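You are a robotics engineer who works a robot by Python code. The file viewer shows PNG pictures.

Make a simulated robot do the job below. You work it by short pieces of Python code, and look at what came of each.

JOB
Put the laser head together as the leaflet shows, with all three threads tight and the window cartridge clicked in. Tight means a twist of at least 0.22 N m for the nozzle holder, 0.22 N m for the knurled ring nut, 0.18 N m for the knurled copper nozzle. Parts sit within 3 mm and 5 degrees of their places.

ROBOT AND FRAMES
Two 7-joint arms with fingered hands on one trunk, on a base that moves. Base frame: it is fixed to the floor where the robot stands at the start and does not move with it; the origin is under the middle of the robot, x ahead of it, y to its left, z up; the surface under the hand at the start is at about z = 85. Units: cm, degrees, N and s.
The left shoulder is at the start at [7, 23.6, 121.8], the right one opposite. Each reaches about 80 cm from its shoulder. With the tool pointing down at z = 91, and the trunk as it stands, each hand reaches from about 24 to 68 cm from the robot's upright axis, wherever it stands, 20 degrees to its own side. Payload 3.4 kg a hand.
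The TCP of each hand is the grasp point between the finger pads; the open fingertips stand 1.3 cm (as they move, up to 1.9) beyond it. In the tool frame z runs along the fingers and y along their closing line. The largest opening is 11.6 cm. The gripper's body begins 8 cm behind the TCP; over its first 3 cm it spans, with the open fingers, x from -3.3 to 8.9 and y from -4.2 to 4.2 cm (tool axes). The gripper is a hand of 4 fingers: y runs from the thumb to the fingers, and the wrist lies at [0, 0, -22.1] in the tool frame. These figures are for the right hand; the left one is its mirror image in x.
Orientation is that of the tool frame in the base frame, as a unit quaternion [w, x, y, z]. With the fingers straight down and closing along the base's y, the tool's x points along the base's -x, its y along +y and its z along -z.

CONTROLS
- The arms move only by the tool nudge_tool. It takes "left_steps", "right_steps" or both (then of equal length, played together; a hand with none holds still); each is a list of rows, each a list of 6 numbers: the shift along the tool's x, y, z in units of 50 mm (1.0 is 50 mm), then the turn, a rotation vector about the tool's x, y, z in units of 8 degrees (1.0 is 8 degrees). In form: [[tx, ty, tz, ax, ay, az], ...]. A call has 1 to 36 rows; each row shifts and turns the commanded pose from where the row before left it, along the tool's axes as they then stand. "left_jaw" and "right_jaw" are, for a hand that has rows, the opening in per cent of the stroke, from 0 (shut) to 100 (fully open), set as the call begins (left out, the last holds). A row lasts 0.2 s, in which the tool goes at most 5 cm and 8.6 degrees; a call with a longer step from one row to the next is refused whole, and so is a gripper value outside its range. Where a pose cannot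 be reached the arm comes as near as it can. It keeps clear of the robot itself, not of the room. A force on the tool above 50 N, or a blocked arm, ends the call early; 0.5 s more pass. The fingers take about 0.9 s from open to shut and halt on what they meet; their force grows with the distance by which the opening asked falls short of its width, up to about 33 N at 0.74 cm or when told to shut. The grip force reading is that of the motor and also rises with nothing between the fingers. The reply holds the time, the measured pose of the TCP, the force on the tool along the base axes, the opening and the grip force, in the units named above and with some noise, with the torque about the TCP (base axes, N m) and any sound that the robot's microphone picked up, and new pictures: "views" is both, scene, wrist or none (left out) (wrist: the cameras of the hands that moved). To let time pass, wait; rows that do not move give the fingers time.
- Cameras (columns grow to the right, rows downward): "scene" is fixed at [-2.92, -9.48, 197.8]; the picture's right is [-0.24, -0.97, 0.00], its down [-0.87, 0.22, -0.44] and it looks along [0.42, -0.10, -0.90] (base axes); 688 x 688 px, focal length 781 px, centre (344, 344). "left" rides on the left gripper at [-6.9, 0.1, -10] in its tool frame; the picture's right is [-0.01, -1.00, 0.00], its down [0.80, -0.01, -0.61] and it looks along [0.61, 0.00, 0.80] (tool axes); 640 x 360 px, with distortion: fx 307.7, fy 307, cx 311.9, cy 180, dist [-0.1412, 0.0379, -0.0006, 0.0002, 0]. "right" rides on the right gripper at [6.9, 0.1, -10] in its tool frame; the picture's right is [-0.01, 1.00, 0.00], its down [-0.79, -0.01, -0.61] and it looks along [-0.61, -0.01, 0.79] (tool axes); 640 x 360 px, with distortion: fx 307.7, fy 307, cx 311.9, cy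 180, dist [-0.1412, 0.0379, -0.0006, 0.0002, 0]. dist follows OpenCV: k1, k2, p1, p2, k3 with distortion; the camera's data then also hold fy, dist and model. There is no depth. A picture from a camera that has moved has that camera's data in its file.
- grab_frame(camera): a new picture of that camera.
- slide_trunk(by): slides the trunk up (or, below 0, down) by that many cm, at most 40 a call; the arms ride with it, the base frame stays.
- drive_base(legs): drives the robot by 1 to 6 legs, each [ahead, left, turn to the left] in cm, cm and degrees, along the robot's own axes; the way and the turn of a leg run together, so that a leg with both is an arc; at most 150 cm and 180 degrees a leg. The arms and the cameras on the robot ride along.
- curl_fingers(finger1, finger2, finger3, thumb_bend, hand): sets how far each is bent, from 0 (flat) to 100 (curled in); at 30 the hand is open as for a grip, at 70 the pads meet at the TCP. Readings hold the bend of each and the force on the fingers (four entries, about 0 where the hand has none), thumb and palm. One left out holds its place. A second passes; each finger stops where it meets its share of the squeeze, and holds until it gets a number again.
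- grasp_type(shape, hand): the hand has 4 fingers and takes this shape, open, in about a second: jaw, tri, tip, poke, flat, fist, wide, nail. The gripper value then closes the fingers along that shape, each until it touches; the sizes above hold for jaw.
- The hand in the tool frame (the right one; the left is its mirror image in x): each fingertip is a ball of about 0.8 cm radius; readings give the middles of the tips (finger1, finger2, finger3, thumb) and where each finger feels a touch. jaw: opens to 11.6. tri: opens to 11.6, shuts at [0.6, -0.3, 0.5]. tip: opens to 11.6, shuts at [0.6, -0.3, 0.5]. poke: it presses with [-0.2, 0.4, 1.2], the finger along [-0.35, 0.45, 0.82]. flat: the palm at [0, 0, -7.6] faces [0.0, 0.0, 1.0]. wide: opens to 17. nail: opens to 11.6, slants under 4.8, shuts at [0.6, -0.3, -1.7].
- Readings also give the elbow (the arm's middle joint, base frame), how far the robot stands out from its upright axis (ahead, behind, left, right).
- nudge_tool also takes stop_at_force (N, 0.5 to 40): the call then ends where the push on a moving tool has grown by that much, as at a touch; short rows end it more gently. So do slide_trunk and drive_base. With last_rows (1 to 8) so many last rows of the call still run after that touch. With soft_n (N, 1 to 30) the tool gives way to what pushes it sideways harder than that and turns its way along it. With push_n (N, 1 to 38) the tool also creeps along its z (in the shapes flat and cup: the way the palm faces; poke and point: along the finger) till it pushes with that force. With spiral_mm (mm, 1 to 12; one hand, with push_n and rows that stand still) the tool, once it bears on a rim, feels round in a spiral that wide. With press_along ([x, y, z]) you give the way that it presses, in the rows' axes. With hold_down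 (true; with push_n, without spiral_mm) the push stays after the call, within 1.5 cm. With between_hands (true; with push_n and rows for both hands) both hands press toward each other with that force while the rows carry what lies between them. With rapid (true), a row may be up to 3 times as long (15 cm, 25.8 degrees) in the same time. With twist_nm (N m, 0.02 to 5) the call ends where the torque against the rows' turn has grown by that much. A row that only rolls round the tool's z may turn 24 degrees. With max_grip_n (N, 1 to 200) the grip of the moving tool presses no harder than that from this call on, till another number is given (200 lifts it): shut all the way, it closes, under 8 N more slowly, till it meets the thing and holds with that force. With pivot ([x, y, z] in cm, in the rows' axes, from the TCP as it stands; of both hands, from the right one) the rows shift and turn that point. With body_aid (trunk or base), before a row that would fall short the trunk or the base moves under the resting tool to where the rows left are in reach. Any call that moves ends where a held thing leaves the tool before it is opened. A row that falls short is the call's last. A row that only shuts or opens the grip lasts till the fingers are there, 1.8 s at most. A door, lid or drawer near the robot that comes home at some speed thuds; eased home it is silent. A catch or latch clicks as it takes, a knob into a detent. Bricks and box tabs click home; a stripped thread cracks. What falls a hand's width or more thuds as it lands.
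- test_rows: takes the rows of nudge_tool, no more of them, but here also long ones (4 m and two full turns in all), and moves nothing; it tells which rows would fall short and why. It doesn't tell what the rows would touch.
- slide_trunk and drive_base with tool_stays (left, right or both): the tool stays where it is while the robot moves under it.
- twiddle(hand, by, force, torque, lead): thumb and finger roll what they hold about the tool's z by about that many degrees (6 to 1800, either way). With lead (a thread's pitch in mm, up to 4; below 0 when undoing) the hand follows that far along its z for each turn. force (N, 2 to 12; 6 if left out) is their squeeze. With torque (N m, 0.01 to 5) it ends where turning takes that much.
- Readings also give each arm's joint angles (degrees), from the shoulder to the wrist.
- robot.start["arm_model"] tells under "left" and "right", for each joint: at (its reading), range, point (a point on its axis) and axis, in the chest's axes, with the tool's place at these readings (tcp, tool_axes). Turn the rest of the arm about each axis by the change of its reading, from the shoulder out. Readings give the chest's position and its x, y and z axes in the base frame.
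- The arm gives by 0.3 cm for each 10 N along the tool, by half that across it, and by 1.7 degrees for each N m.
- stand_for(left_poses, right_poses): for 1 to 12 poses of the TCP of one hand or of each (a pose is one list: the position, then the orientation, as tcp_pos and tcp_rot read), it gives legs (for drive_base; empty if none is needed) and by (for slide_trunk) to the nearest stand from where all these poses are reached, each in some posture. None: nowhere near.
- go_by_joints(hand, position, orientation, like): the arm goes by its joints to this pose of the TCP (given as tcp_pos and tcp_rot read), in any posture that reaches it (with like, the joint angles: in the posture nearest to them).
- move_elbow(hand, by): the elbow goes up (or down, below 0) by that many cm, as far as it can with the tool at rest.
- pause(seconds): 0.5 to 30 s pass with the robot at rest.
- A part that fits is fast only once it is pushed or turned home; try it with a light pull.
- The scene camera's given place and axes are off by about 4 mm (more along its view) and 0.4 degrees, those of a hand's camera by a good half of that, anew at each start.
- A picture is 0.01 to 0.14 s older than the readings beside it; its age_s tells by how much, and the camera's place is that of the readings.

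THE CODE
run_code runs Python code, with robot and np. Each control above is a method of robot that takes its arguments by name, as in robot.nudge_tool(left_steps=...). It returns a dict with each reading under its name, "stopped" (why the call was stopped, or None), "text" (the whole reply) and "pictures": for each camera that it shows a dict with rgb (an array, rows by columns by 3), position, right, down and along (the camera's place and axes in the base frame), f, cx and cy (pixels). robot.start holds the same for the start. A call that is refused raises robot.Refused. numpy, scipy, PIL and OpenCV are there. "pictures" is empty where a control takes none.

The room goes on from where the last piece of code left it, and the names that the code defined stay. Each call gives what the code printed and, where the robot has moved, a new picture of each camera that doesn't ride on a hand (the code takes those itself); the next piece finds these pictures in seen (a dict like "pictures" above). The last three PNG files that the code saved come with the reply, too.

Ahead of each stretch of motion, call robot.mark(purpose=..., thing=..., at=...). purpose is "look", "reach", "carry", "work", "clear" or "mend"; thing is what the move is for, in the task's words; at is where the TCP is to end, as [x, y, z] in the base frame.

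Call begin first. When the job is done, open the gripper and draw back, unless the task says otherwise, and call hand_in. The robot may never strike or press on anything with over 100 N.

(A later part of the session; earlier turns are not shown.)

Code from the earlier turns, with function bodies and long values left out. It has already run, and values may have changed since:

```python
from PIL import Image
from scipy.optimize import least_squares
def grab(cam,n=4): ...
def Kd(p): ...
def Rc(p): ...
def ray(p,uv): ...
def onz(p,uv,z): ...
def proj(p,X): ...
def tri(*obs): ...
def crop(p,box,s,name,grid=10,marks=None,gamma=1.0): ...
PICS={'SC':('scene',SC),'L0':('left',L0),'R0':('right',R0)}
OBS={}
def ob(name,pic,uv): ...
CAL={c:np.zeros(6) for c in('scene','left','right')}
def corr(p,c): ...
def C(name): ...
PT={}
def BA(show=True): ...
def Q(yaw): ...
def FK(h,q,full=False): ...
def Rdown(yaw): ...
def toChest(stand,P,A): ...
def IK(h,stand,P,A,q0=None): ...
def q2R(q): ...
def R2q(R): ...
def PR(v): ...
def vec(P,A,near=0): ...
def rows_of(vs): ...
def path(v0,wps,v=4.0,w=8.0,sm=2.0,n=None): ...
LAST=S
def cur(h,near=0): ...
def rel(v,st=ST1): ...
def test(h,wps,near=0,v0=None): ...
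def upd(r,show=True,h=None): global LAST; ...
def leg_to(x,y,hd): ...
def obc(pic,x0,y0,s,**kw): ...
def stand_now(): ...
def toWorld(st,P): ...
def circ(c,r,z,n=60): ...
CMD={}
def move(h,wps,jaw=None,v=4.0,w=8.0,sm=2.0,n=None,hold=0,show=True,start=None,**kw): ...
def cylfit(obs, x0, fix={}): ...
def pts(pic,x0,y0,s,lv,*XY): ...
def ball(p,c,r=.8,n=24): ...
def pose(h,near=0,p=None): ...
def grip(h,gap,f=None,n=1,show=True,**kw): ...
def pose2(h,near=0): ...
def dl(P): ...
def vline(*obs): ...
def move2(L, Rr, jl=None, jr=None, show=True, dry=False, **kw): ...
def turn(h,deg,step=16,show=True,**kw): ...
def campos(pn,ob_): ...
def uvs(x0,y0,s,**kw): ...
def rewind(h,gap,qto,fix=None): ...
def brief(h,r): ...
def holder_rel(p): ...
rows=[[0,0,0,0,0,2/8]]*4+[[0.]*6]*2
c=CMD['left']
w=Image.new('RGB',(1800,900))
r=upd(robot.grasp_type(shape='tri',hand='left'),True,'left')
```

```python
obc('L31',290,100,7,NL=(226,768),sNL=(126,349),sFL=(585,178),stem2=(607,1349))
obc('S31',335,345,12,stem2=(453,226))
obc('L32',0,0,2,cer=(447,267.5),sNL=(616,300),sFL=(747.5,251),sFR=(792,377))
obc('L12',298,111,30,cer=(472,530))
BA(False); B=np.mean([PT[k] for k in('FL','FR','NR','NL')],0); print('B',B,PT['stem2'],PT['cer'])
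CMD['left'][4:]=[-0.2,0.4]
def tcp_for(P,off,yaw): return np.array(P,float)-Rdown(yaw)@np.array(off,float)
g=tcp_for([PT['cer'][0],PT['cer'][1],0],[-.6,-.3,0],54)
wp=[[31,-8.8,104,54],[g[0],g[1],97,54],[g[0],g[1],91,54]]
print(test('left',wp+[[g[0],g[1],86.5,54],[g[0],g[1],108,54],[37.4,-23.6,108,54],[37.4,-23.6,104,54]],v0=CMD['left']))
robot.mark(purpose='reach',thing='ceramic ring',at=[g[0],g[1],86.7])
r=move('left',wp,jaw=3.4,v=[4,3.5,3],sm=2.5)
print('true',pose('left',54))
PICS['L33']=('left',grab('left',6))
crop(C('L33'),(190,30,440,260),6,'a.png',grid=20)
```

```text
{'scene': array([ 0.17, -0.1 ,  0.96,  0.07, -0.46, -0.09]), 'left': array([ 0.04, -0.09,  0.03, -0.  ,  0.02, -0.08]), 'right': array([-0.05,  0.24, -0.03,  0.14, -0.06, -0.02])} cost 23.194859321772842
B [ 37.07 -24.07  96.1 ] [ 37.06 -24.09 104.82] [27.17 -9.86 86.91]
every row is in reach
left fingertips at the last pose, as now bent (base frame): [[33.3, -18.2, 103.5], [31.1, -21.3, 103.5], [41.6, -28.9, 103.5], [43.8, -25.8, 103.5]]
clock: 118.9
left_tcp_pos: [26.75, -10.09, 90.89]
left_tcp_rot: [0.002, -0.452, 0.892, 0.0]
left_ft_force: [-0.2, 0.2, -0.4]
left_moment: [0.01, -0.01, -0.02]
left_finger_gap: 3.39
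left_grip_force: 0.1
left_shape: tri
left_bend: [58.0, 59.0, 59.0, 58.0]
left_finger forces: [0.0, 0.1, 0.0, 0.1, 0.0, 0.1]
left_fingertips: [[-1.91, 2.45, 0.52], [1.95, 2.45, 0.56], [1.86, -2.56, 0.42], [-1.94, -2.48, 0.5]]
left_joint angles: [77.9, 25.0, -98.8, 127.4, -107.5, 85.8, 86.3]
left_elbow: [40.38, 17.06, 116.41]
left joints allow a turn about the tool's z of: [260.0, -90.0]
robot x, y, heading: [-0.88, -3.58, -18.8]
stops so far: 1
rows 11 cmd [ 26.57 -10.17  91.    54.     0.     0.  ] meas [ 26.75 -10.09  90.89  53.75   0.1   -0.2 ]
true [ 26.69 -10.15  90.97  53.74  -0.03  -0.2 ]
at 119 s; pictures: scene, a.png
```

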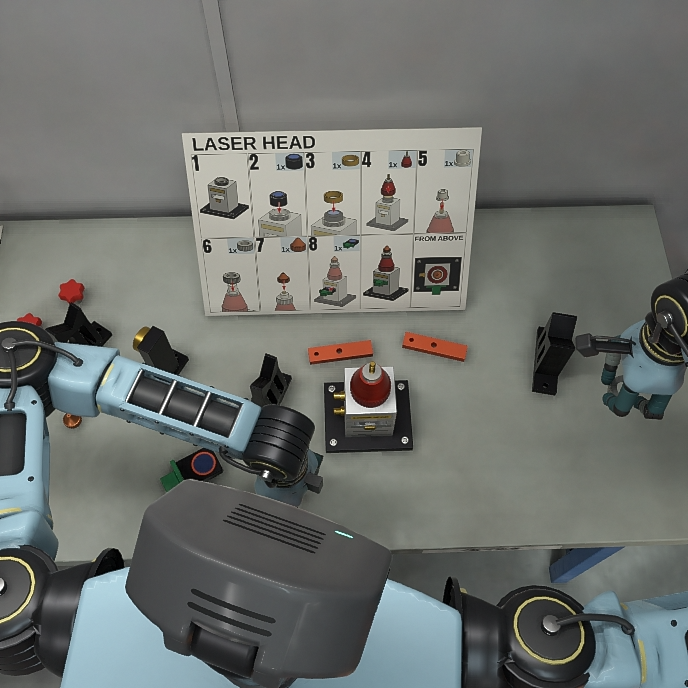

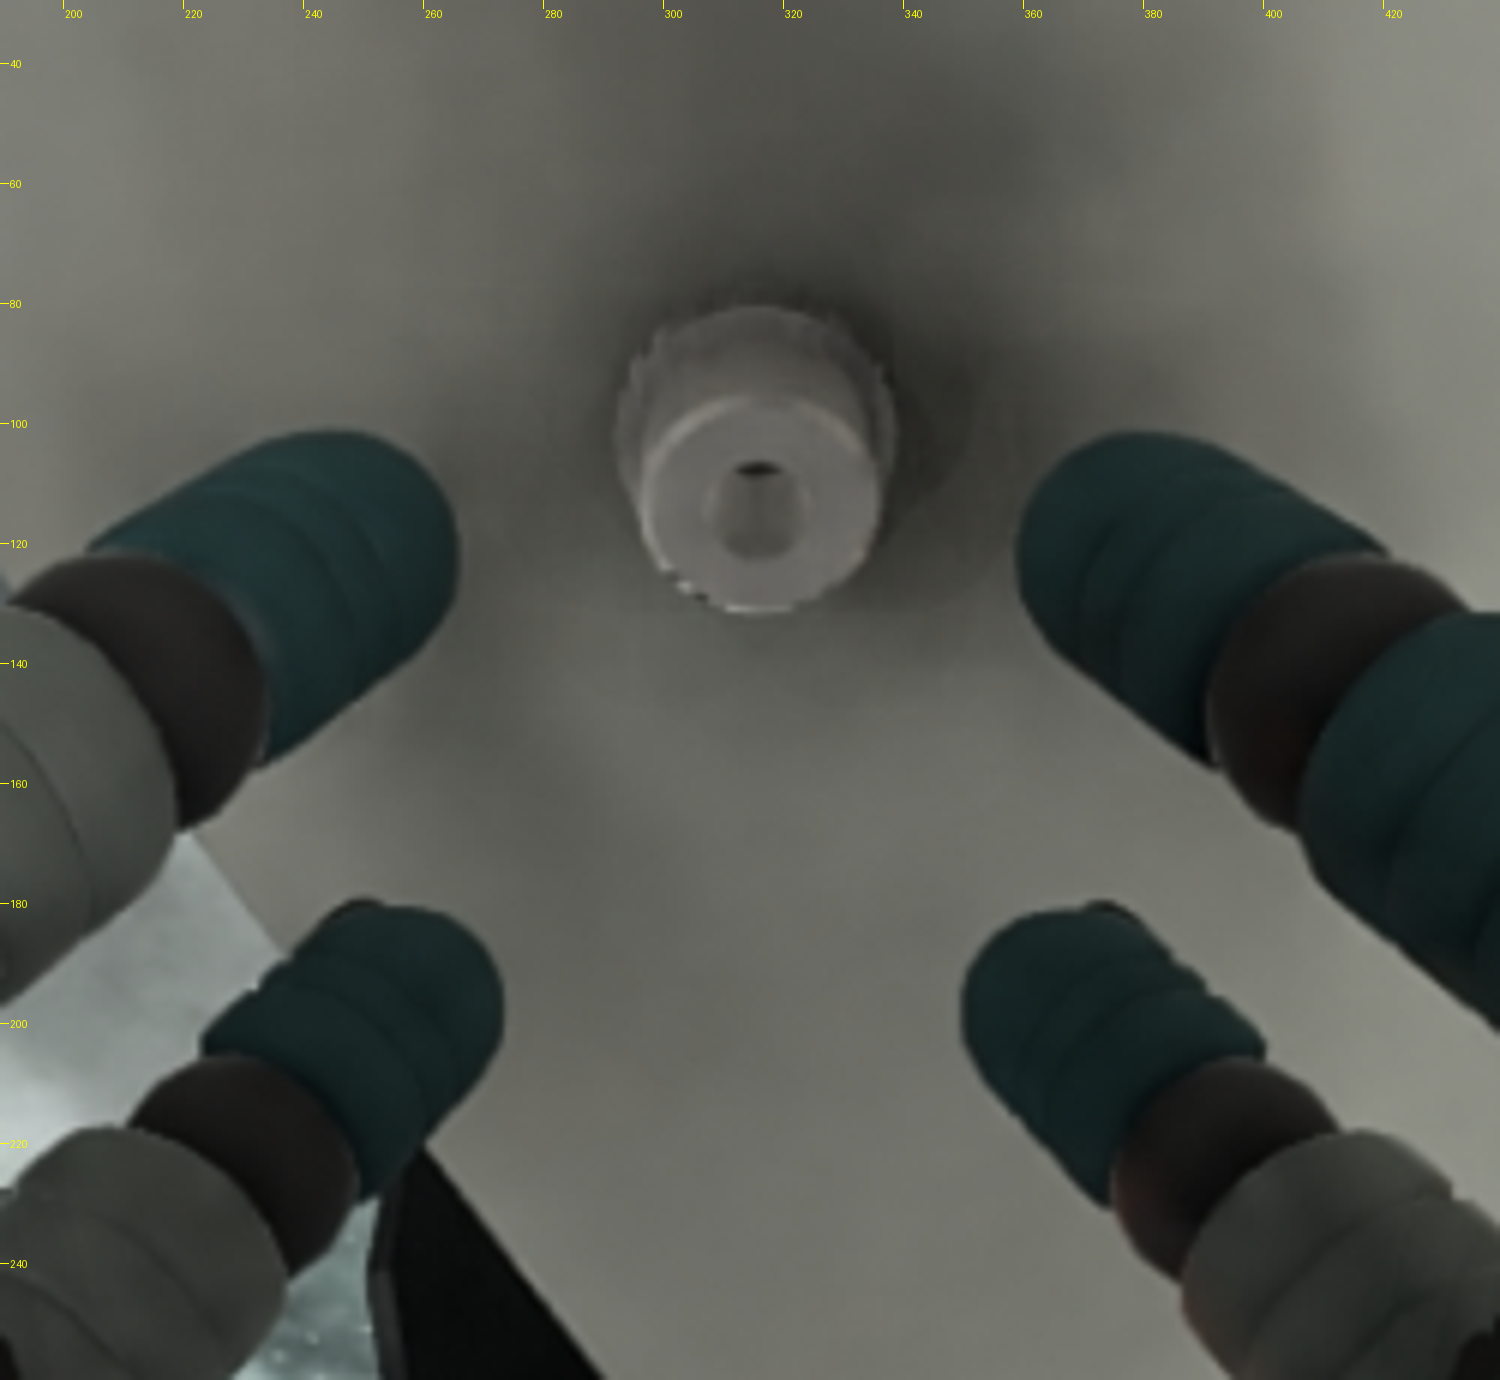

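```python
obc('L33',190,30,6,cer=(759,510)); BA(False); print(PT['cer'])
zt=PT['cer'][2]
o=pts('L33',190,30,6,'t',(638,508),(882,505),(759,394),(759,613))+pts('L33',190,30,6,'i',(707,512),(809,512),(757,461),(757,561))+pts('L33',190,30,6,'f',(614,425),(897,425),(759,304))
d=cylfit(o,dict(x=27.1,y=-9.8,rt=1,ri=.4,rf=1.3,zf=85.4),fix=dict(zt=zt,zi=zt))
# camera offset from the fingertips, in this same picture
p=C('L33');v=pose('left',54,PICS['L33'][1]);P,A=PR(v);tw=np.array([[-1.9,2.49,.5],[1.9,2.49,.5],[1.9,-2.49,.5],[-1.9,-2.49,.5]])@A.T+P
crop(p,(190,30,440,260),6,'a.png',grid=20,marks=proj(p,np.concatenate([ball(p,t) for t in tw])))
print('ceramic in tool',A.T@(np.array([d['x'],d['y'],zt])-P),v,cur('left',54))
```

```text
{'scene': array([ 0.16, -0.09,  0.96,  0.06, -0.47, -0.08]), 'left': array([ 0.01, -0.13,  0.  ,  0.07, -0.02, -0.09]), 'right': array([-0.04,  0.25, -0.05,  0.14, -0.05, -0.  ])} cost 24.548829021832628
[27.15 -9.9  87.  ]
{'x': (27.13, 0.01), 'y': (-9.94, 0.01), 'rt': (0.99, 0.01), 'ri': (0.43, 0.01), 'rf': (1.25, 0.02), 'zf': (85.59, 0.09)} res [-0.1  0.4  0.2 -0.6 -0.2 -0.4 -0.1  0.7  0.1 -0.1 -0. ]
ceramic in tool [-0.42 -0.22  3.97] [ 26.69 -10.15  90.97  53.74  -0.03  -0.2 ] [ 26.75 -10.09  90.89  53.75   0.1   -0.2 ]
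at 119 s; pictures: a.png
```

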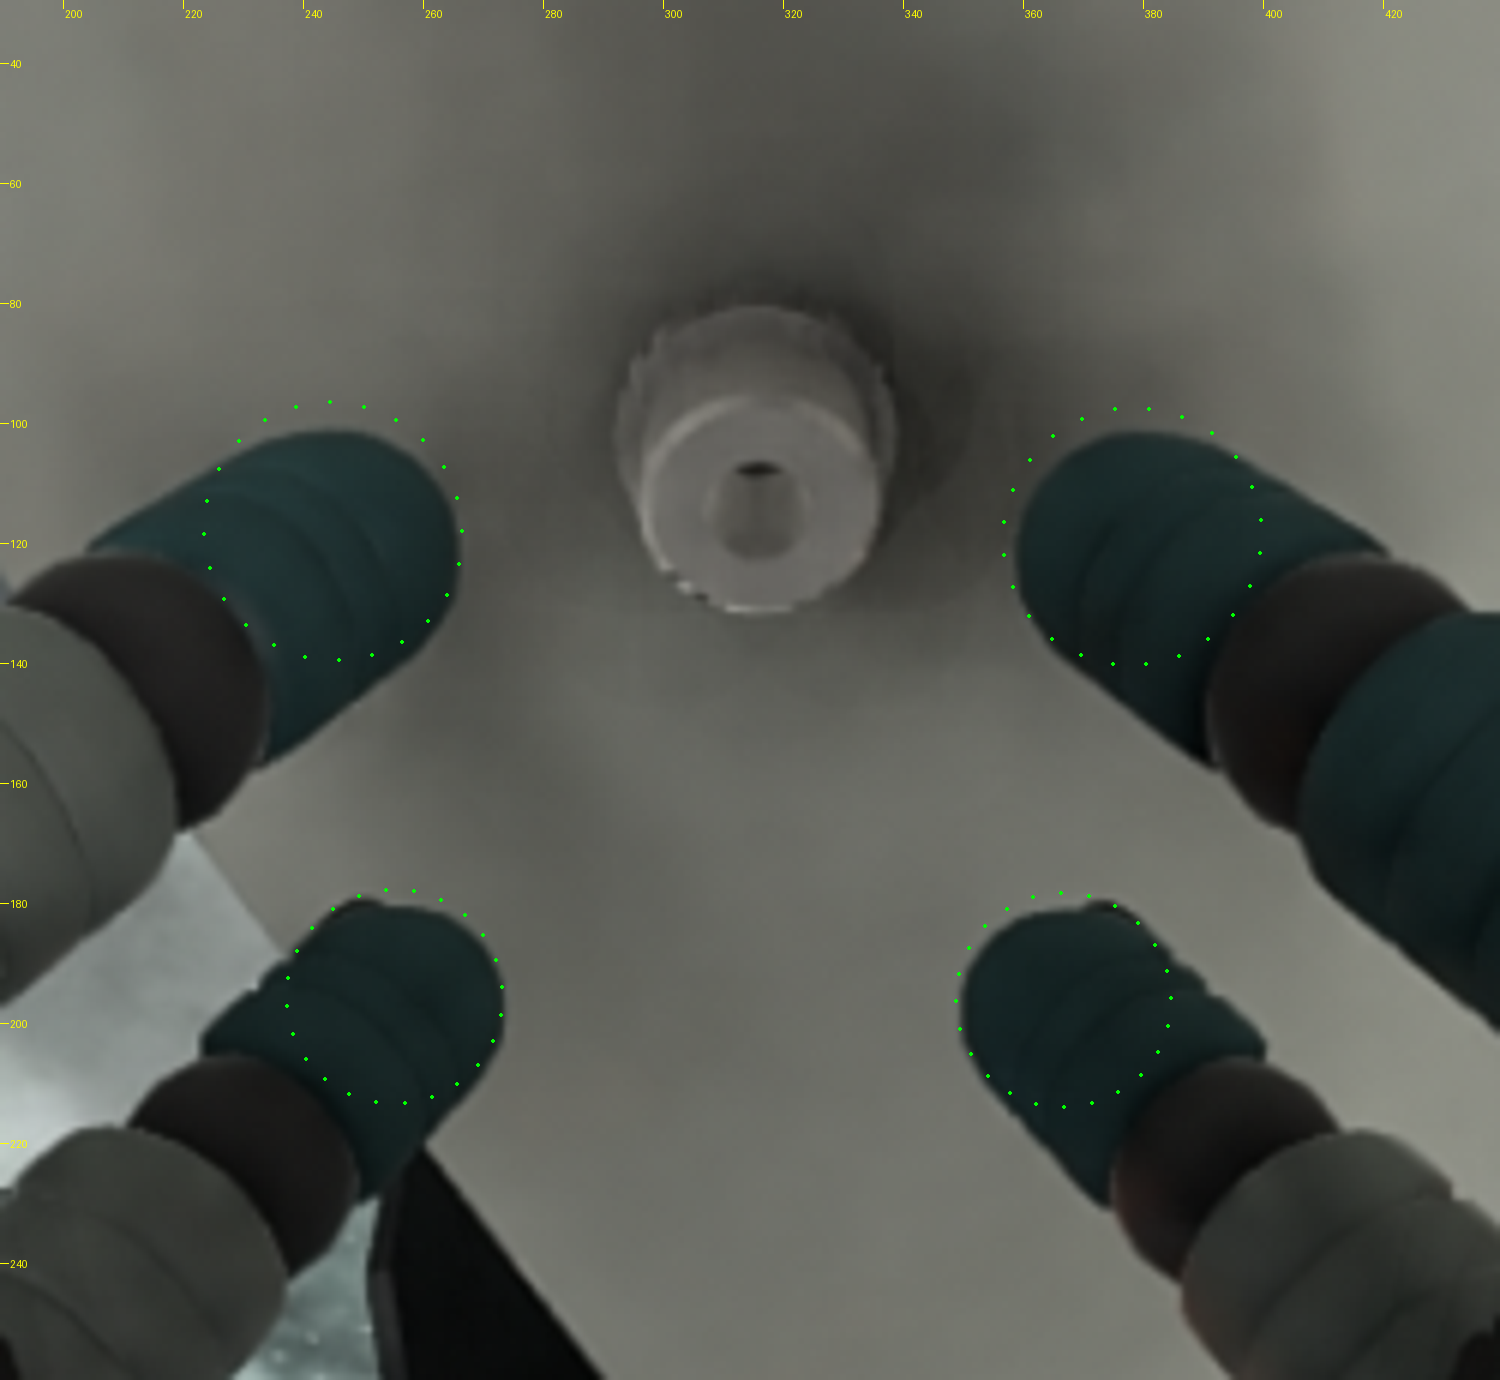

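```python
import inspect
def BA(show=False):
    names=[k for k in OBS if len(OBS[k])>1]
    X0=[tri(*[(C(pn),uv) for pn,uv in OBS[k].items()])[0] for k in names]
    cams=['scene','left','right']; used={n for k in names for n in OBS[k]}; hp=[n for n in used if PICS[n][0]!='scene']
    sig={'scene':np.array([.4,.4,.6,.4,.4,.4]),'left':np.array([.06,.04,.3,.25,.25,.25]),'right':np.array([.06,.06,.3,.25,.25,.25])}
    mu={'scene':np.zeros(6),'left':np.array([-.01,-.26,0,0,0,0]),'right':np.array([-.03,.18,0,0,0,0])}
    sp=np.array([.055,.055,.055,.08,.08,.08]); n0=18+6*len(hp)
    def f(x):
        cal={c:x[6*i:6*i+6] for i,c in enumerate(cams)}; ex={n:x[18+6*i:24+6*i] for i,n in enumerate(hp)}
        r=[(cal[c]-mu[c])/sig[c] for c in cams]+[ex[n]/sp for n in hp]
        for n in sorted(used):
            c,p=PICS[n]; P=corr(p,cal[c]+ex.get(n,0)); ks=[i for i,k in enumerate(names) if n in OBS[k]]
            r.append(((proj(P,[x[n0+3*i:n0+3*i+3] for i in ks])-np.array([OBS[names[i]][n] for i in ks]))/0.5).ravel())
        return np.concatenate(r)
    s=least_squares(f,np.concatenate([CAL[c] for c in cams]+[np.zeros(6*len(hp))]+X0),loss='soft_l1',f_scale=2)
    for i,c in enumerate(cams): CAL[c]=s.x[6*i:6*i+6]
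    for i,k in enumerate(names): PT[k]=s.x[n0+3*i:n0+3*i+3]
    print(CAL,'cost',round(s.cost,1))
BA(); B=np.mean([PT[k] for k in('FL','FR','NR','NL')],0); print('B',B,PT['stem2'],PT['cer'])
zt=PT['cer'][2]
d=cylfit(o,dict(x=27.1,y=-9.8,rt=1,ri=.4,rf=1.3,zf=85.4),fix=dict(zt=zt,zi=zt))
P,A=PR(pose('left',54,PICS['L33'][1]));rel_=A.T@(np.array([d['x'],d['y'],zt])-P);print('in tool',rel_)
g=tcp_for([(d['x']+PT['cer'][0])/2,(d['y']+PT['cer'][1])/2,0],[-1.9,0,0],54);print(g)
robot.mark(purpose='reach',thing='ceramic ring',at=[g[0],g[1],86.8])
r=move('left',[[g[0],g[1],89,54],[g[0],g[1],86.85,54]],jaw=2.9,v=1.2,sm=1.5,show=False);brief('left',r)
PICS['L34']=('left',grab('left',6))
crop(C('L34'),(220,50,400,230),7,'a.png',grid=20,gamma=.8)
```

```text
{'scene': array([ 0.1 , -0.08,  1.1 ,  0.09, -0.5 , -0.06]), 'left': array([ 0.  , -0.25,  0.1 ,  0.12, -0.02, -0.12]), 'right': array([-0.04,  0.18,  0.06,  0.11, -0.05,  0.  ])} cost 21.6
B [ 37.06 -24.07  95.98] [ 37.05 -24.09 104.71] [27.15 -9.88 86.82]
{'x': (27.14, 0.01), 'y': (-9.93, 0.01), 'rt': (0.99, 0.01), 'ri': (0.44, 0.01), 'rf': (1.26, 0.02), 'zf': (85.42, 0.09)} res [-0.1  0.4  0.2 -0.6 -0.2 -0.4 -0.1  0.7  0.1 -0.1 -0. ]
in tool [-0.43 -0.22  4.15]
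[ 26.03 -11.44   0.  ]
rows 6 cmd [ 26.03 -11.44  86.85  54.     0.     0.  ] meas [ 26.06 -11.56  86.71  53.75   0.15  -0.05]
  F [-0.2, 0.5, -0.4] M [0.01, 0.0, 0.01] gap 2.85 ff [0.0, 0.0, 0.0, 0.1, 0.0, 0.0] q7 86.9 clock 120.4 | None | ["left joints allow a turn about the tool's z of: [260.0, -110.0]"]
at 120 s; pictures: scene, a.png
```

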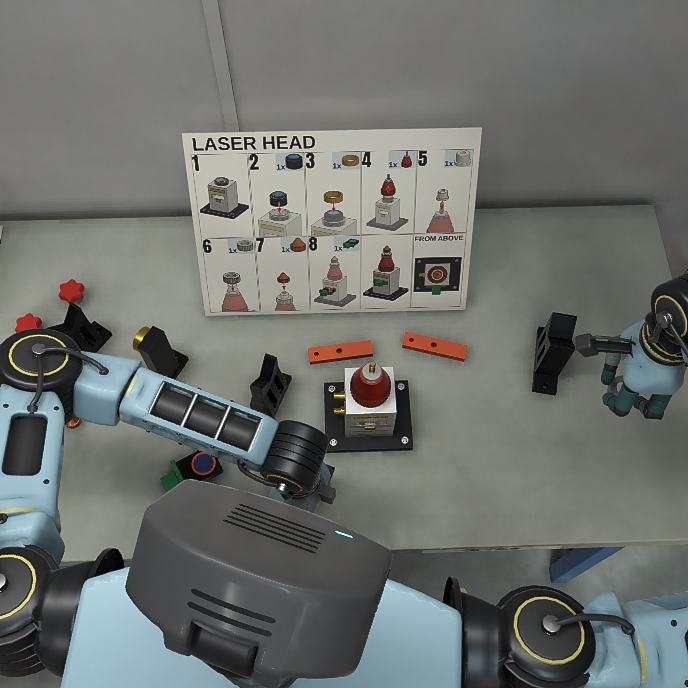

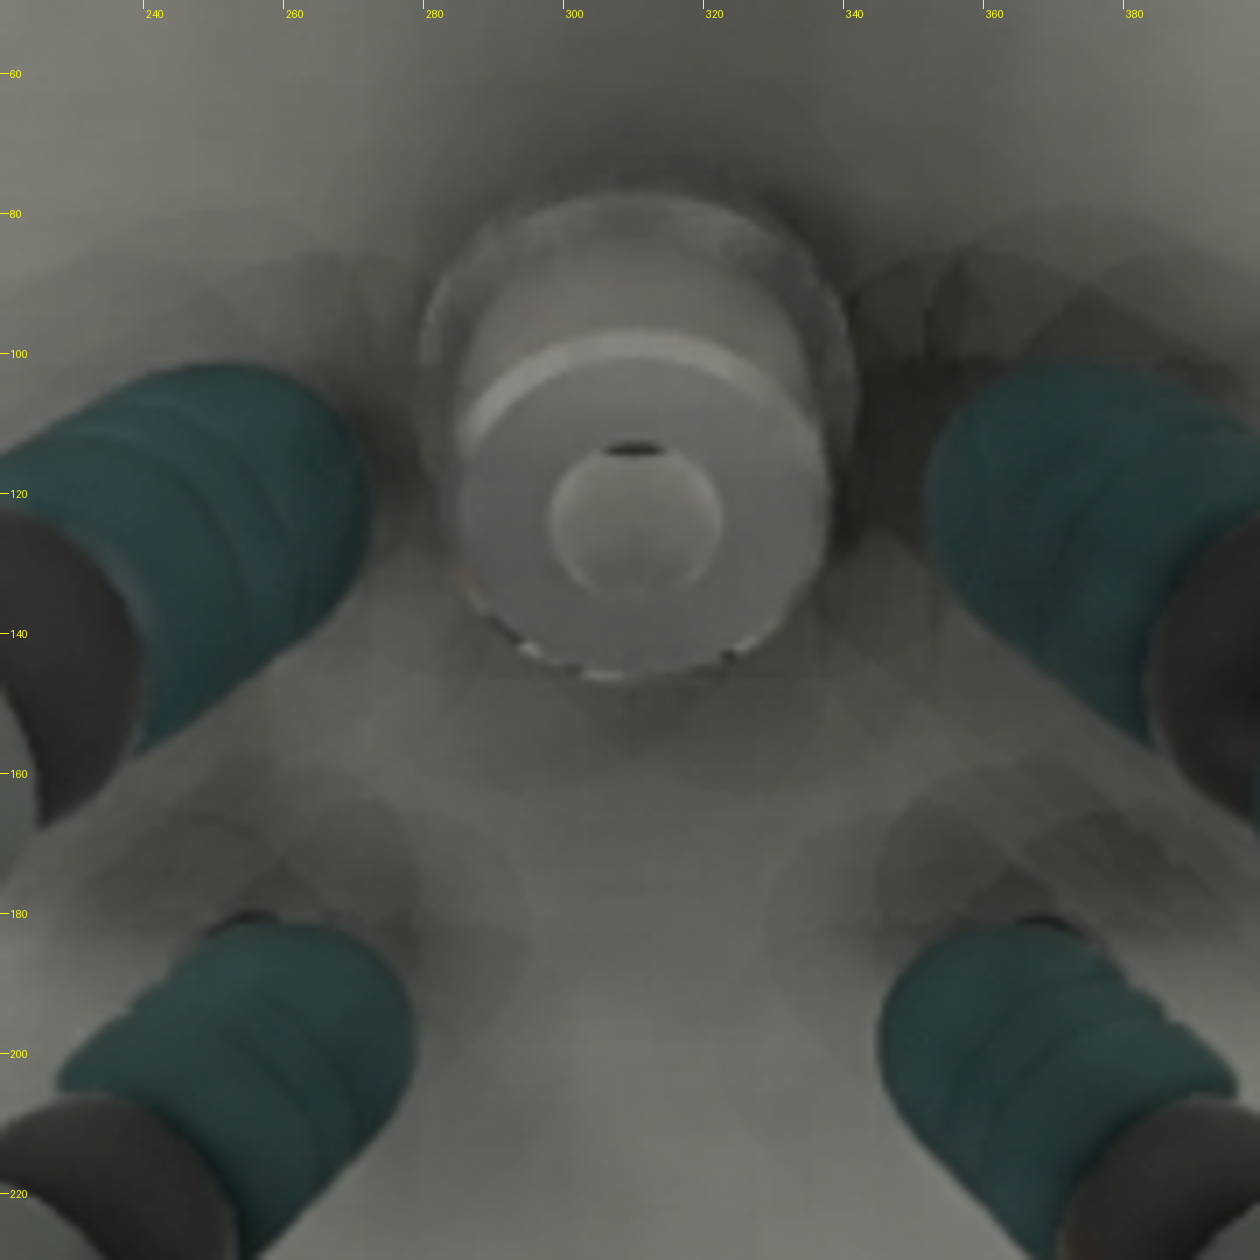

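```python
c=CMD['left'].copy(); c[:3]+=Rdown(54)@np.array([-.15,.05,0])
r=move('left',[c],n=1,hold=1,show=False);brief('left',r)
PICS['L35']=('left',grab('left',6))
r=grip('left',0,4,n=4)
PICS['L36']=('left',grab('left',6))
w=Image.new('RGB',(1800,900))
w.paste(crop(C('L35'),(220,50,400,230),5,None,grid=20,gamma=.8),(0,0));w.paste(crop(C('L36'),(220,50,400,230),5,None,grid=20,gamma=.8),(900,0));w.save('a.png')
```

```text
rows 2 cmd [ 26.07 -11.29  86.85  54.     0.     0.  ] meas [ 26.19 -11.55  86.85  53.75  -0.05  -0.15]
  F [0.4, 0.9, -1.0] M [-0.03, 0.03, 0.0] gap 2.85 ff [0.0, 0.0, 0.1, 0.0, 0.1, 0.0] q7 86.7 clock 121.0 | None | ["left joints allow a turn about the tool's z of: [260.0, -110.0]"]
clock: 122.8
left_tcp_pos: [26.19, -11.54, 86.82]
left_tcp_rot: [0.002, -0.452, 0.892, 0.0]
left_ft_force: [-0.5, 0.1, 1.3]
left_mean force: [-0.37, 0.13, 0.01]
left_moment: [0.0, -0.03, 0.01]
left_finger_gap: 0.75
left_grip_force: 3.9
left_shape: tri
left_bend: [64.0, 71.0, 70.0, 65.0]
left_finger forces: [2.1, 0.1, 0.0, 0.0, 2.4, 0.0]
left_fingertips: [[-1.89, 1.61, 0.47], [1.96, 0.72, 0.51], [1.93, -0.74, 0.55], [-2.0, -1.56, 0.51]]
left_touch: [[-1.84, 1.0, 0.55], -, -, [-1.85, -0.9, 0.46]]
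left_joint angles: [74.9, 21.0, -103.7, 121.9, -112.7, 81.8, 86.8]
left_elbow: [39.91, 15.46, 114.52]
left joints allow a turn about the tool's z of: [260.0, -110.0]
robot x, y, heading: [-0.88, -3.58, -18.8]
stops so far: 1
at 123 s; pictures: scene, a.png
```

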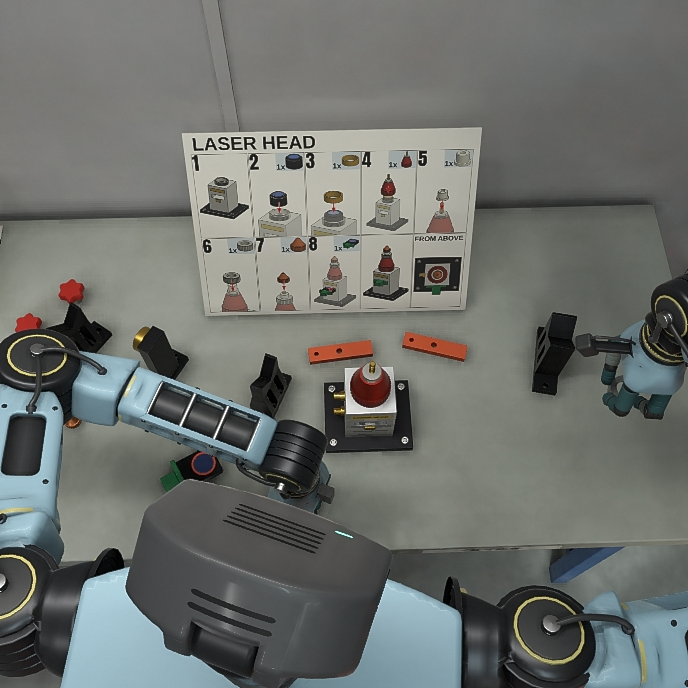

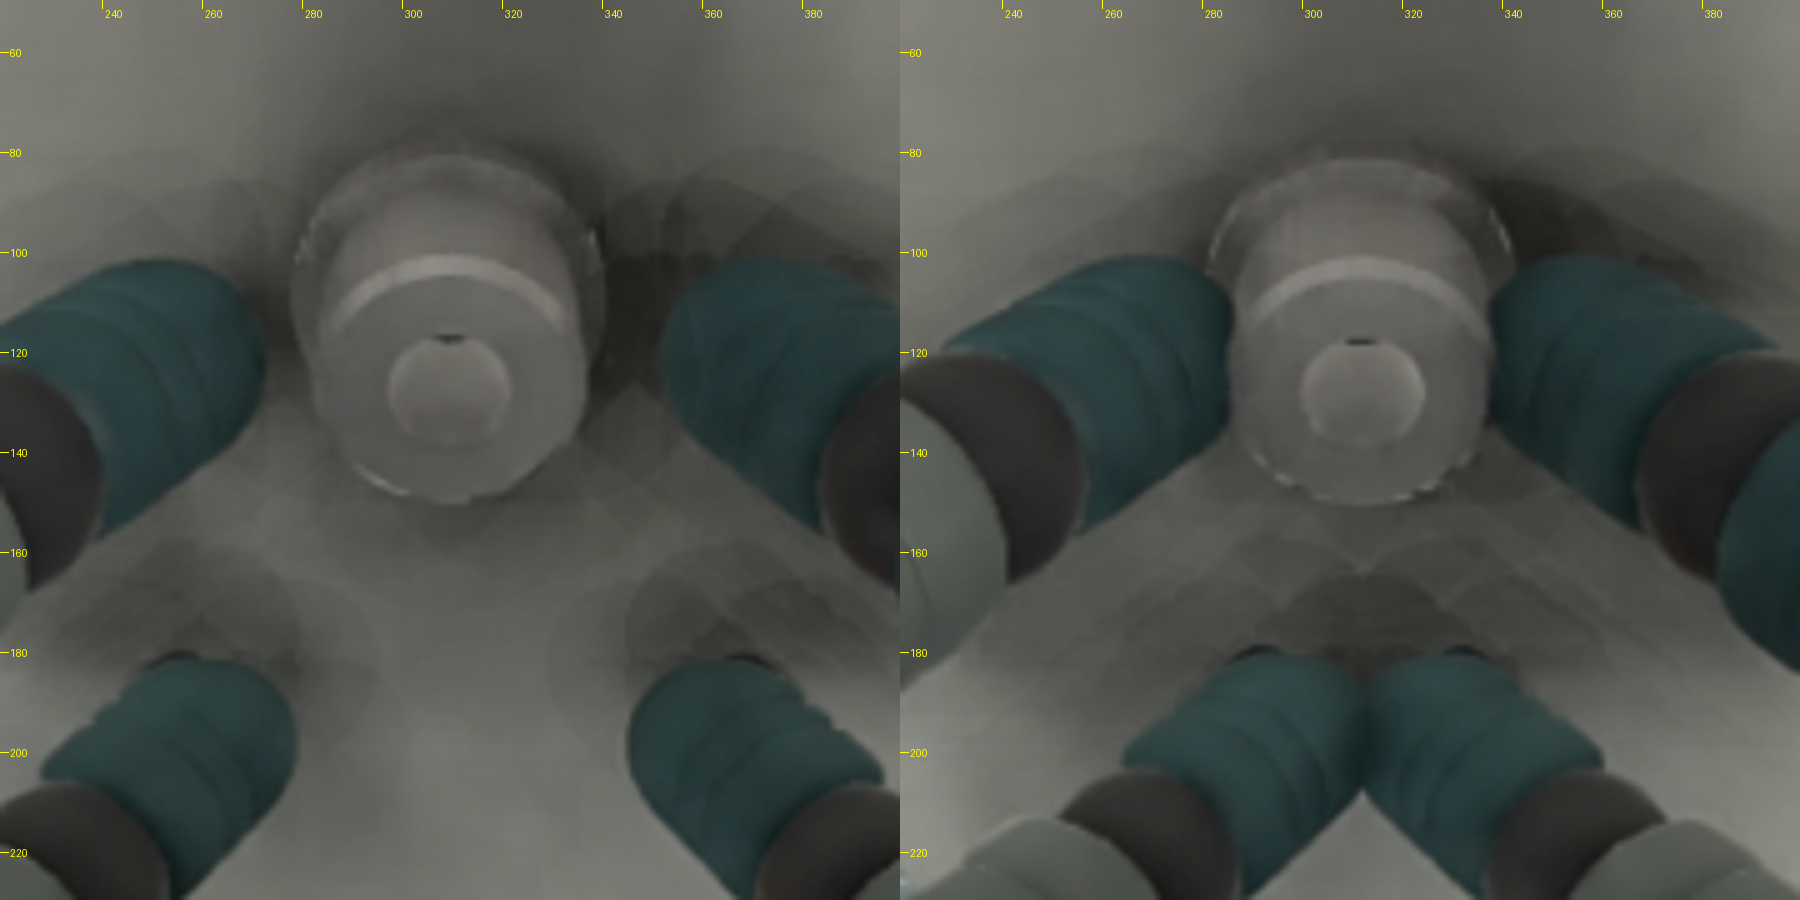

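```python
g=tcp_for([37.05,-24.09,0],[-1.87,0,0],54);print(g)
robot.mark(purpose='carry',thing='ceramic ring',at=[g[0],g[1],104.2])
r=move('left',[[26.3,-11.7,108.5,54],[g[0],g[1],108.8,54],[g[0],g[1],107.1,54]],v=[3.3,3,1],sm=3,max_grip_n=6)
print('true',pose('left',54))
PICS['L37']=('left',grab('left',6));PICS['S37']=('scene',grab('scene',6))
crop(C('L37'),(220,0,400,200),7,'a.png',grid=20,gamma=.8)
crop(C('S37'),(330,320,430,420),10,'b.png',grid=20,gamma=.8)
```

```text
[ 35.95 -25.6    0.  ]
clock: 126.6
left_tcp_pos: [36.01, -25.63, 107.2]
left_tcp_rot: [0.001, -0.452, 0.892, 0.0]
left_ft_force: [0.7, 0.6, -0.3]
left_moment: [-0.02, 0.04, 0.06]
left_finger_gap: 1.15
left_grip_force: 5.8
left_shape: tri
left_bend: [65.0, 71.0, 71.0, 64.0]
left_finger forces: [4.9, 0.0, 0.0, 0.1, 4.9, 0.0]
left_fingertips: [[-1.82, 1.48, 0.43], [1.88, 0.6, 0.36], [1.84, -0.53, 0.35], [-1.93, -1.48, 0.4]]
left_touch: [[-1.84, 1.04, 0.44], -, -, [-1.87, -1.02, 0.43]]
left_joint angles: [96.5, -0.9, -83.8, 79.7, -84.9, 97.0, 63.8]
left_elbow: [37.82, 4.98, 125.2]
left joints allow a turn about the tool's z of: [230.0, -110.0]
robot x, y, heading: [-0.88, -3.58, -18.8]
stops so far: 1
rows 17 cmd [ 35.95 -25.6  107.1   54.     0.     0.  ] meas [ 36.01 -25.63 107.2   53.75   0.05  -0.1 ]
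true [ 35.94 -25.47 107.12  53.72   0.07  -0.15]
at 127 s; pictures: scene, a.png, b.png
```

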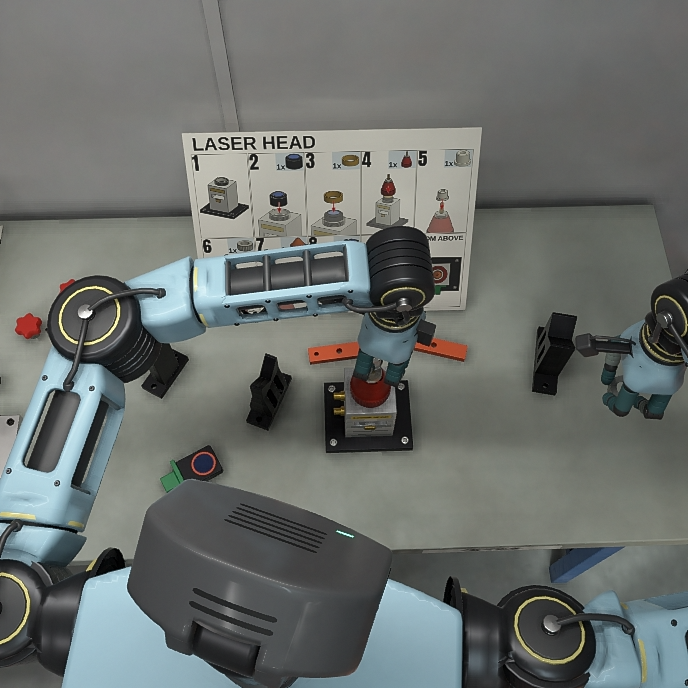

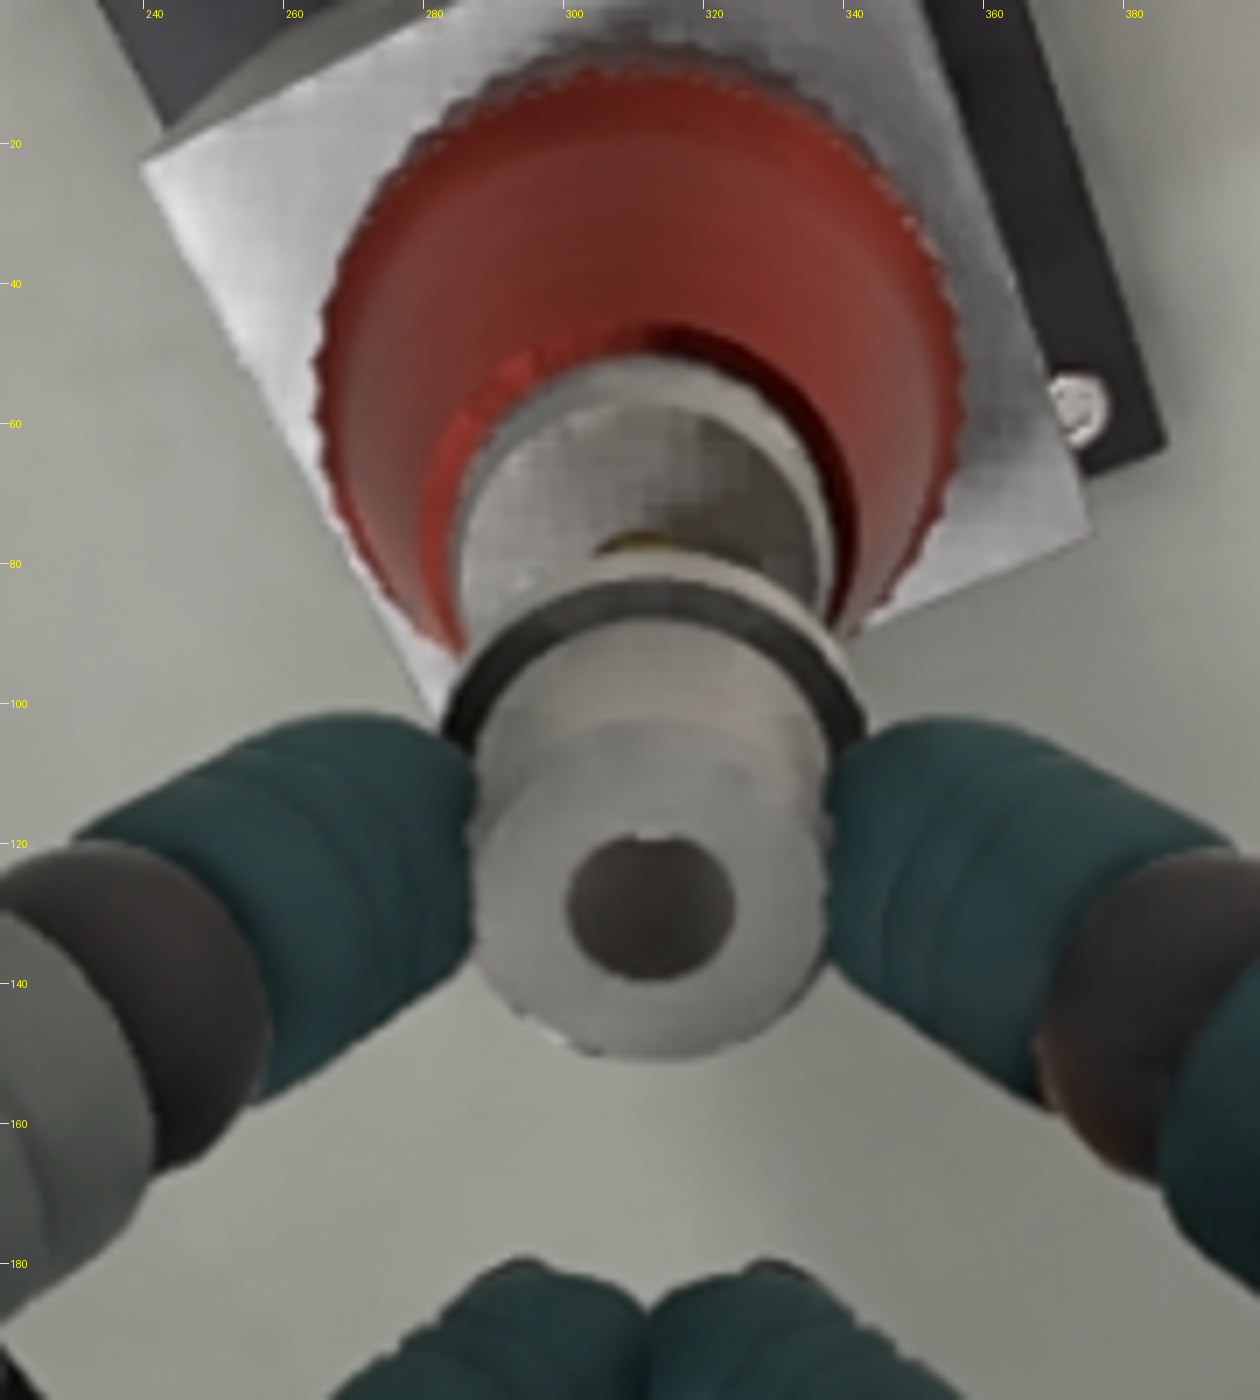

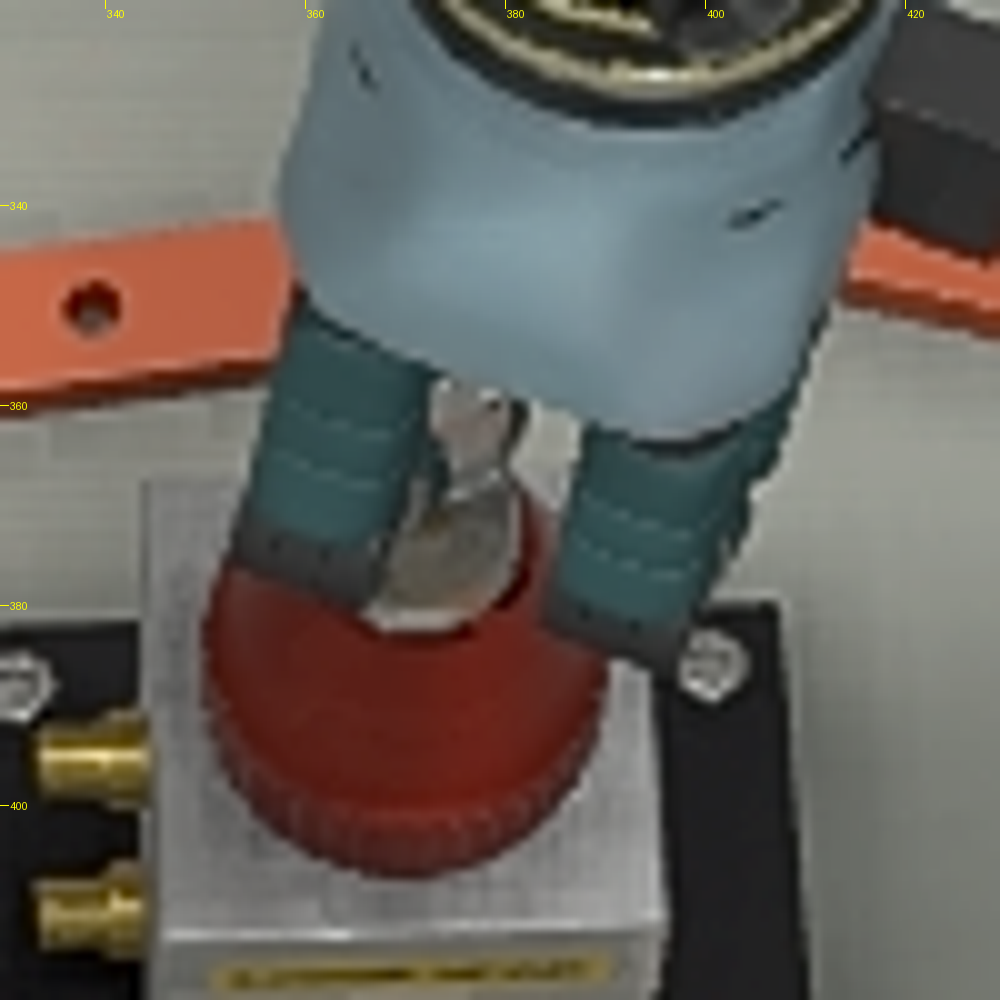

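```python
p=C('L37'); v=pose('left',54,PICS['L37'][1]); P,A=PR(v)
tp,dl_=campos('L37',uvs(220,0,7,NL=(140,165),FR=(1096,534),sFR=(1074,408))); print('tcp by body',tp,dl_)
p=dict(p);p['position']=p['position']+dl_; P=tp
zs=PT['stem2'][2]-2.5
o=pts('L37',220,0,7,'t',(650,402),(458,575),(826,575),(520,455),(770,455))
d1=cylfit([(p,a,b) for _,a,b in o],dict(x=37,y=-24,r=1.25),fix=dict(zt=zs))
o=pts('L37',220,0,7,'k',(312,400),(966,400),(640,62),(400,190),(880,190))
d2=cylfit([(p,a,b) for _,a,b in o],dict(x=37,y=-24,r=2.76),fix=dict(zk=zs-4.05))
print('stem base edge',onz(p,(220+643/7-.5,533/7-.5),zs))
# ceramic: heights in the tool frame as when it stood on the bench
ztop=P[2]-(86.83-86.82); 
for pn,x0,y0,s,top,fl in[('L36',220,50,5,(1362-900,393),(1362-900,157)),('L37',220,0,7,(651,906),(651,576))]:
    q=C(pn);Pq,Aq=PR(pose('left',54,PICS[pn][1]))
    t=Aq.T@(onz(q,(x0+top[0]/s-.5,y0+top[1]/s-.5),Pq[2]-.01)-Pq); f=Aq.T@(onz(q,(x0+fl[0]/s-.5,y0+fl[1]/s-.5),Pq[2]-1.41)-Pq)
    print(pn,'top centre',t,'flange centre',f+[1.26,0,0])
for d in(d1,d2): print('axis in tool',A.T@(np.array([d['x'],d['y'],P[2]-2])-P))
print('B in tool',A.T@(np.array([37.05,-24.09,P[2]-2])-P))
```

```text
tcp by body [ 36.   -25.57 107.28] [ 0.06 -0.11  0.16]
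{'x': (36.99, 0.02), 'y': (-24.21, 0.03), 'r': (1.3, 0.02)} res [ 0.4  0.2 -0.  -0.5 -0.1]
{'x': (37.02, 0.03), 'y': (-24.12, 0.03), 'r': (2.81, 0.02)} res [ 0.4  0.3  1.3 -1.  -0.9]
stem base edge [ 37.23 -23.88 102.21]
L36 top centre [-1.86  0.    0.01] flange centre [-1.84  0.01  1.41]
L37 top centre [-1.82 -0.02  0.01] flange centre [-1.8  -0.01  1.42]
axis in tool [-1.68  0.02  2.  ]
axis in tool [-1.78  0.04  2.  ]
B in tool [-1.81  0.03  2.  ]
at 127 s; pictures: none, as the robot has not moved
```

```python
c=CMD['left'].copy(); c[:3]+=Rdown(54)@np.array([.03,.03,0])
r=move('left',[[c[0],c[1],105.7,54]],v=0.2,sm=0,stop_at_force=2.5,show=False);brief('left',r)
print('true',pose('left',54))
PICS['L38']=('left',grab('left',6))
crop(C('L38'),(220,0,400,200),6,'a.png',grid=20,gamma=.8)
```

```text
rows 8 cmd [ 35.91 -25.61 105.7   54.     0.     0.  ] meas [ 36.06 -25.57 105.69  53.75  -0.05  -0.15]
  F [0.9, 0.8, -0.7] M [-0.01, -0.01, -0.01] gap 1.15 ff [4.9, 0.1, 0.0, 0.0, 4.9, 0.0] q7 64.1 clock 128.6 | None | ["left joints allow a turn about the tool's z of: [230.0, -110.0]"]
true [ 36.06 -25.47 105.7   53.81  -0.08  -0.19]
at 129 s; pictures: scene, a.png
```

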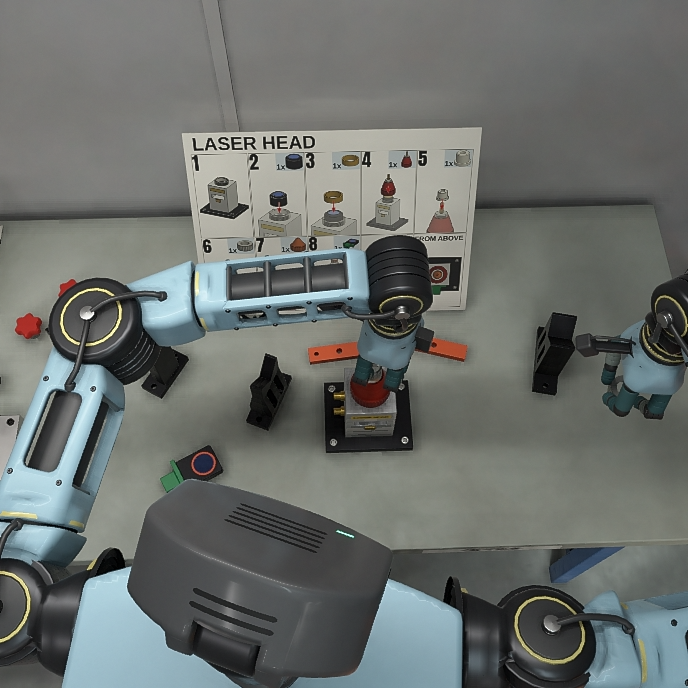

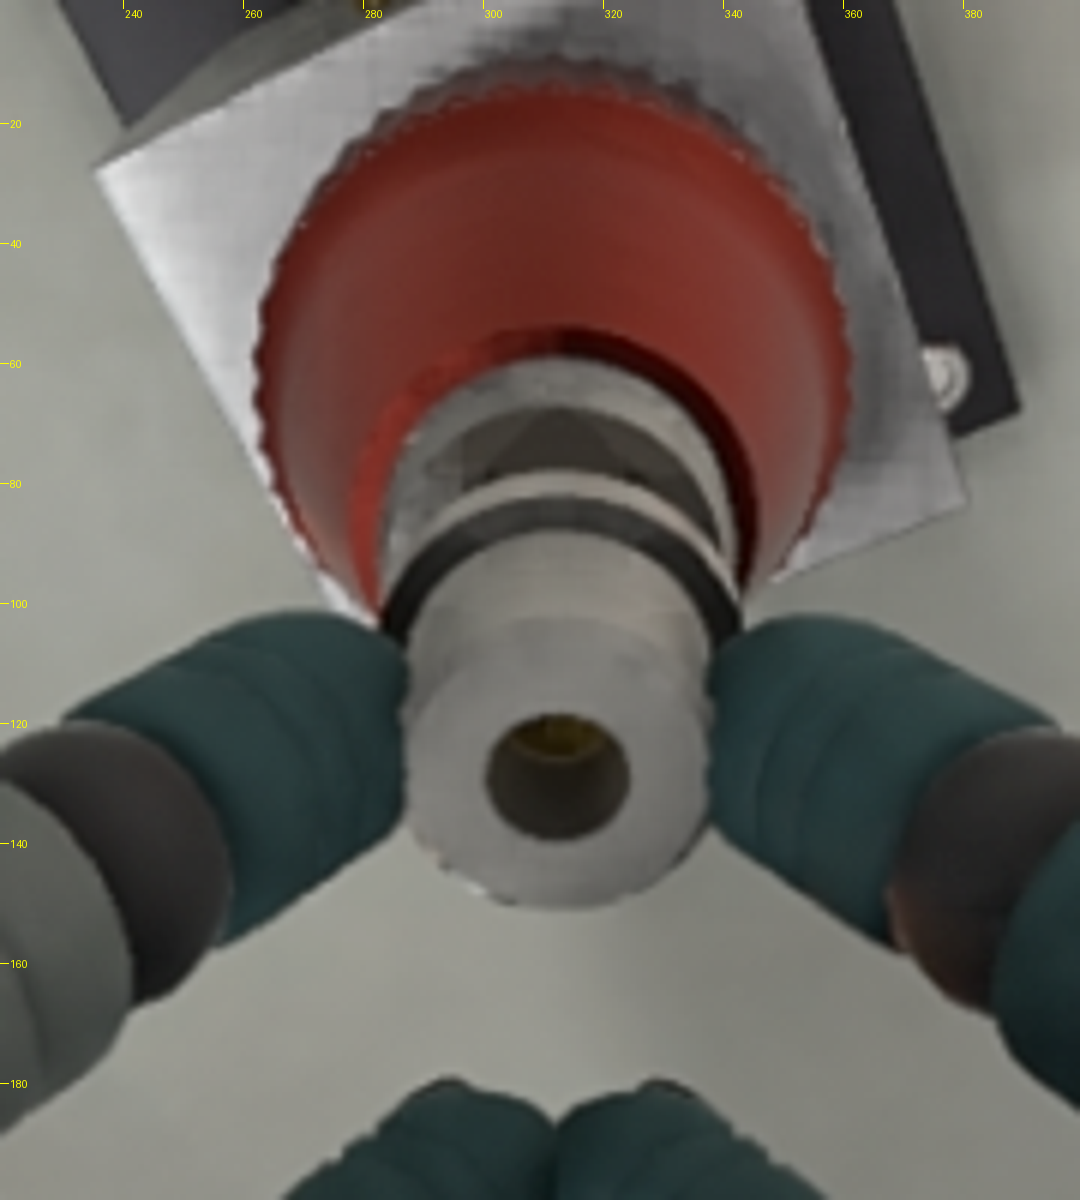

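```python
c=CMD['left'].copy()
r=move('left',[[c[0],c[1],103.8,54]],v=0.3,sm=0,hold=1,stop_at_force=3,show=False);brief('left',r)
print('true',pose('left',54))
PICS['L39']=('left',grab('left',6))
crop(C('L39'),(220,0,400,200),6,'a.png',grid=20,gamma=.8)
```

```text
rows 8 cmd [ 36.03 -25.65 104.04  53.75   0.1   -0.2 ] meas [ 36.03 -25.65 104.04  53.75   0.1   -0.2 ]
  F [0.6, 0.3, -0.1] M [-0.01, -0.02, 0.02] gap 1.16 ff [5.2, 0.0, 0.0, 0.0, 5.2, 0.0] q7 64.2 clock 130.8 | stopped in row 8 (left hand): the force on the tool changed by as much as was asked; the commanded pose now lies on the row's line, as far along as the tool got | ["left joints allow a turn about the tool's z of: [230.0, -110.0]"]
true [ 35.98 -25.54 104.04  53.89   0.07  -0.2 ]
at 131 s; pictures: scene, a.png
```

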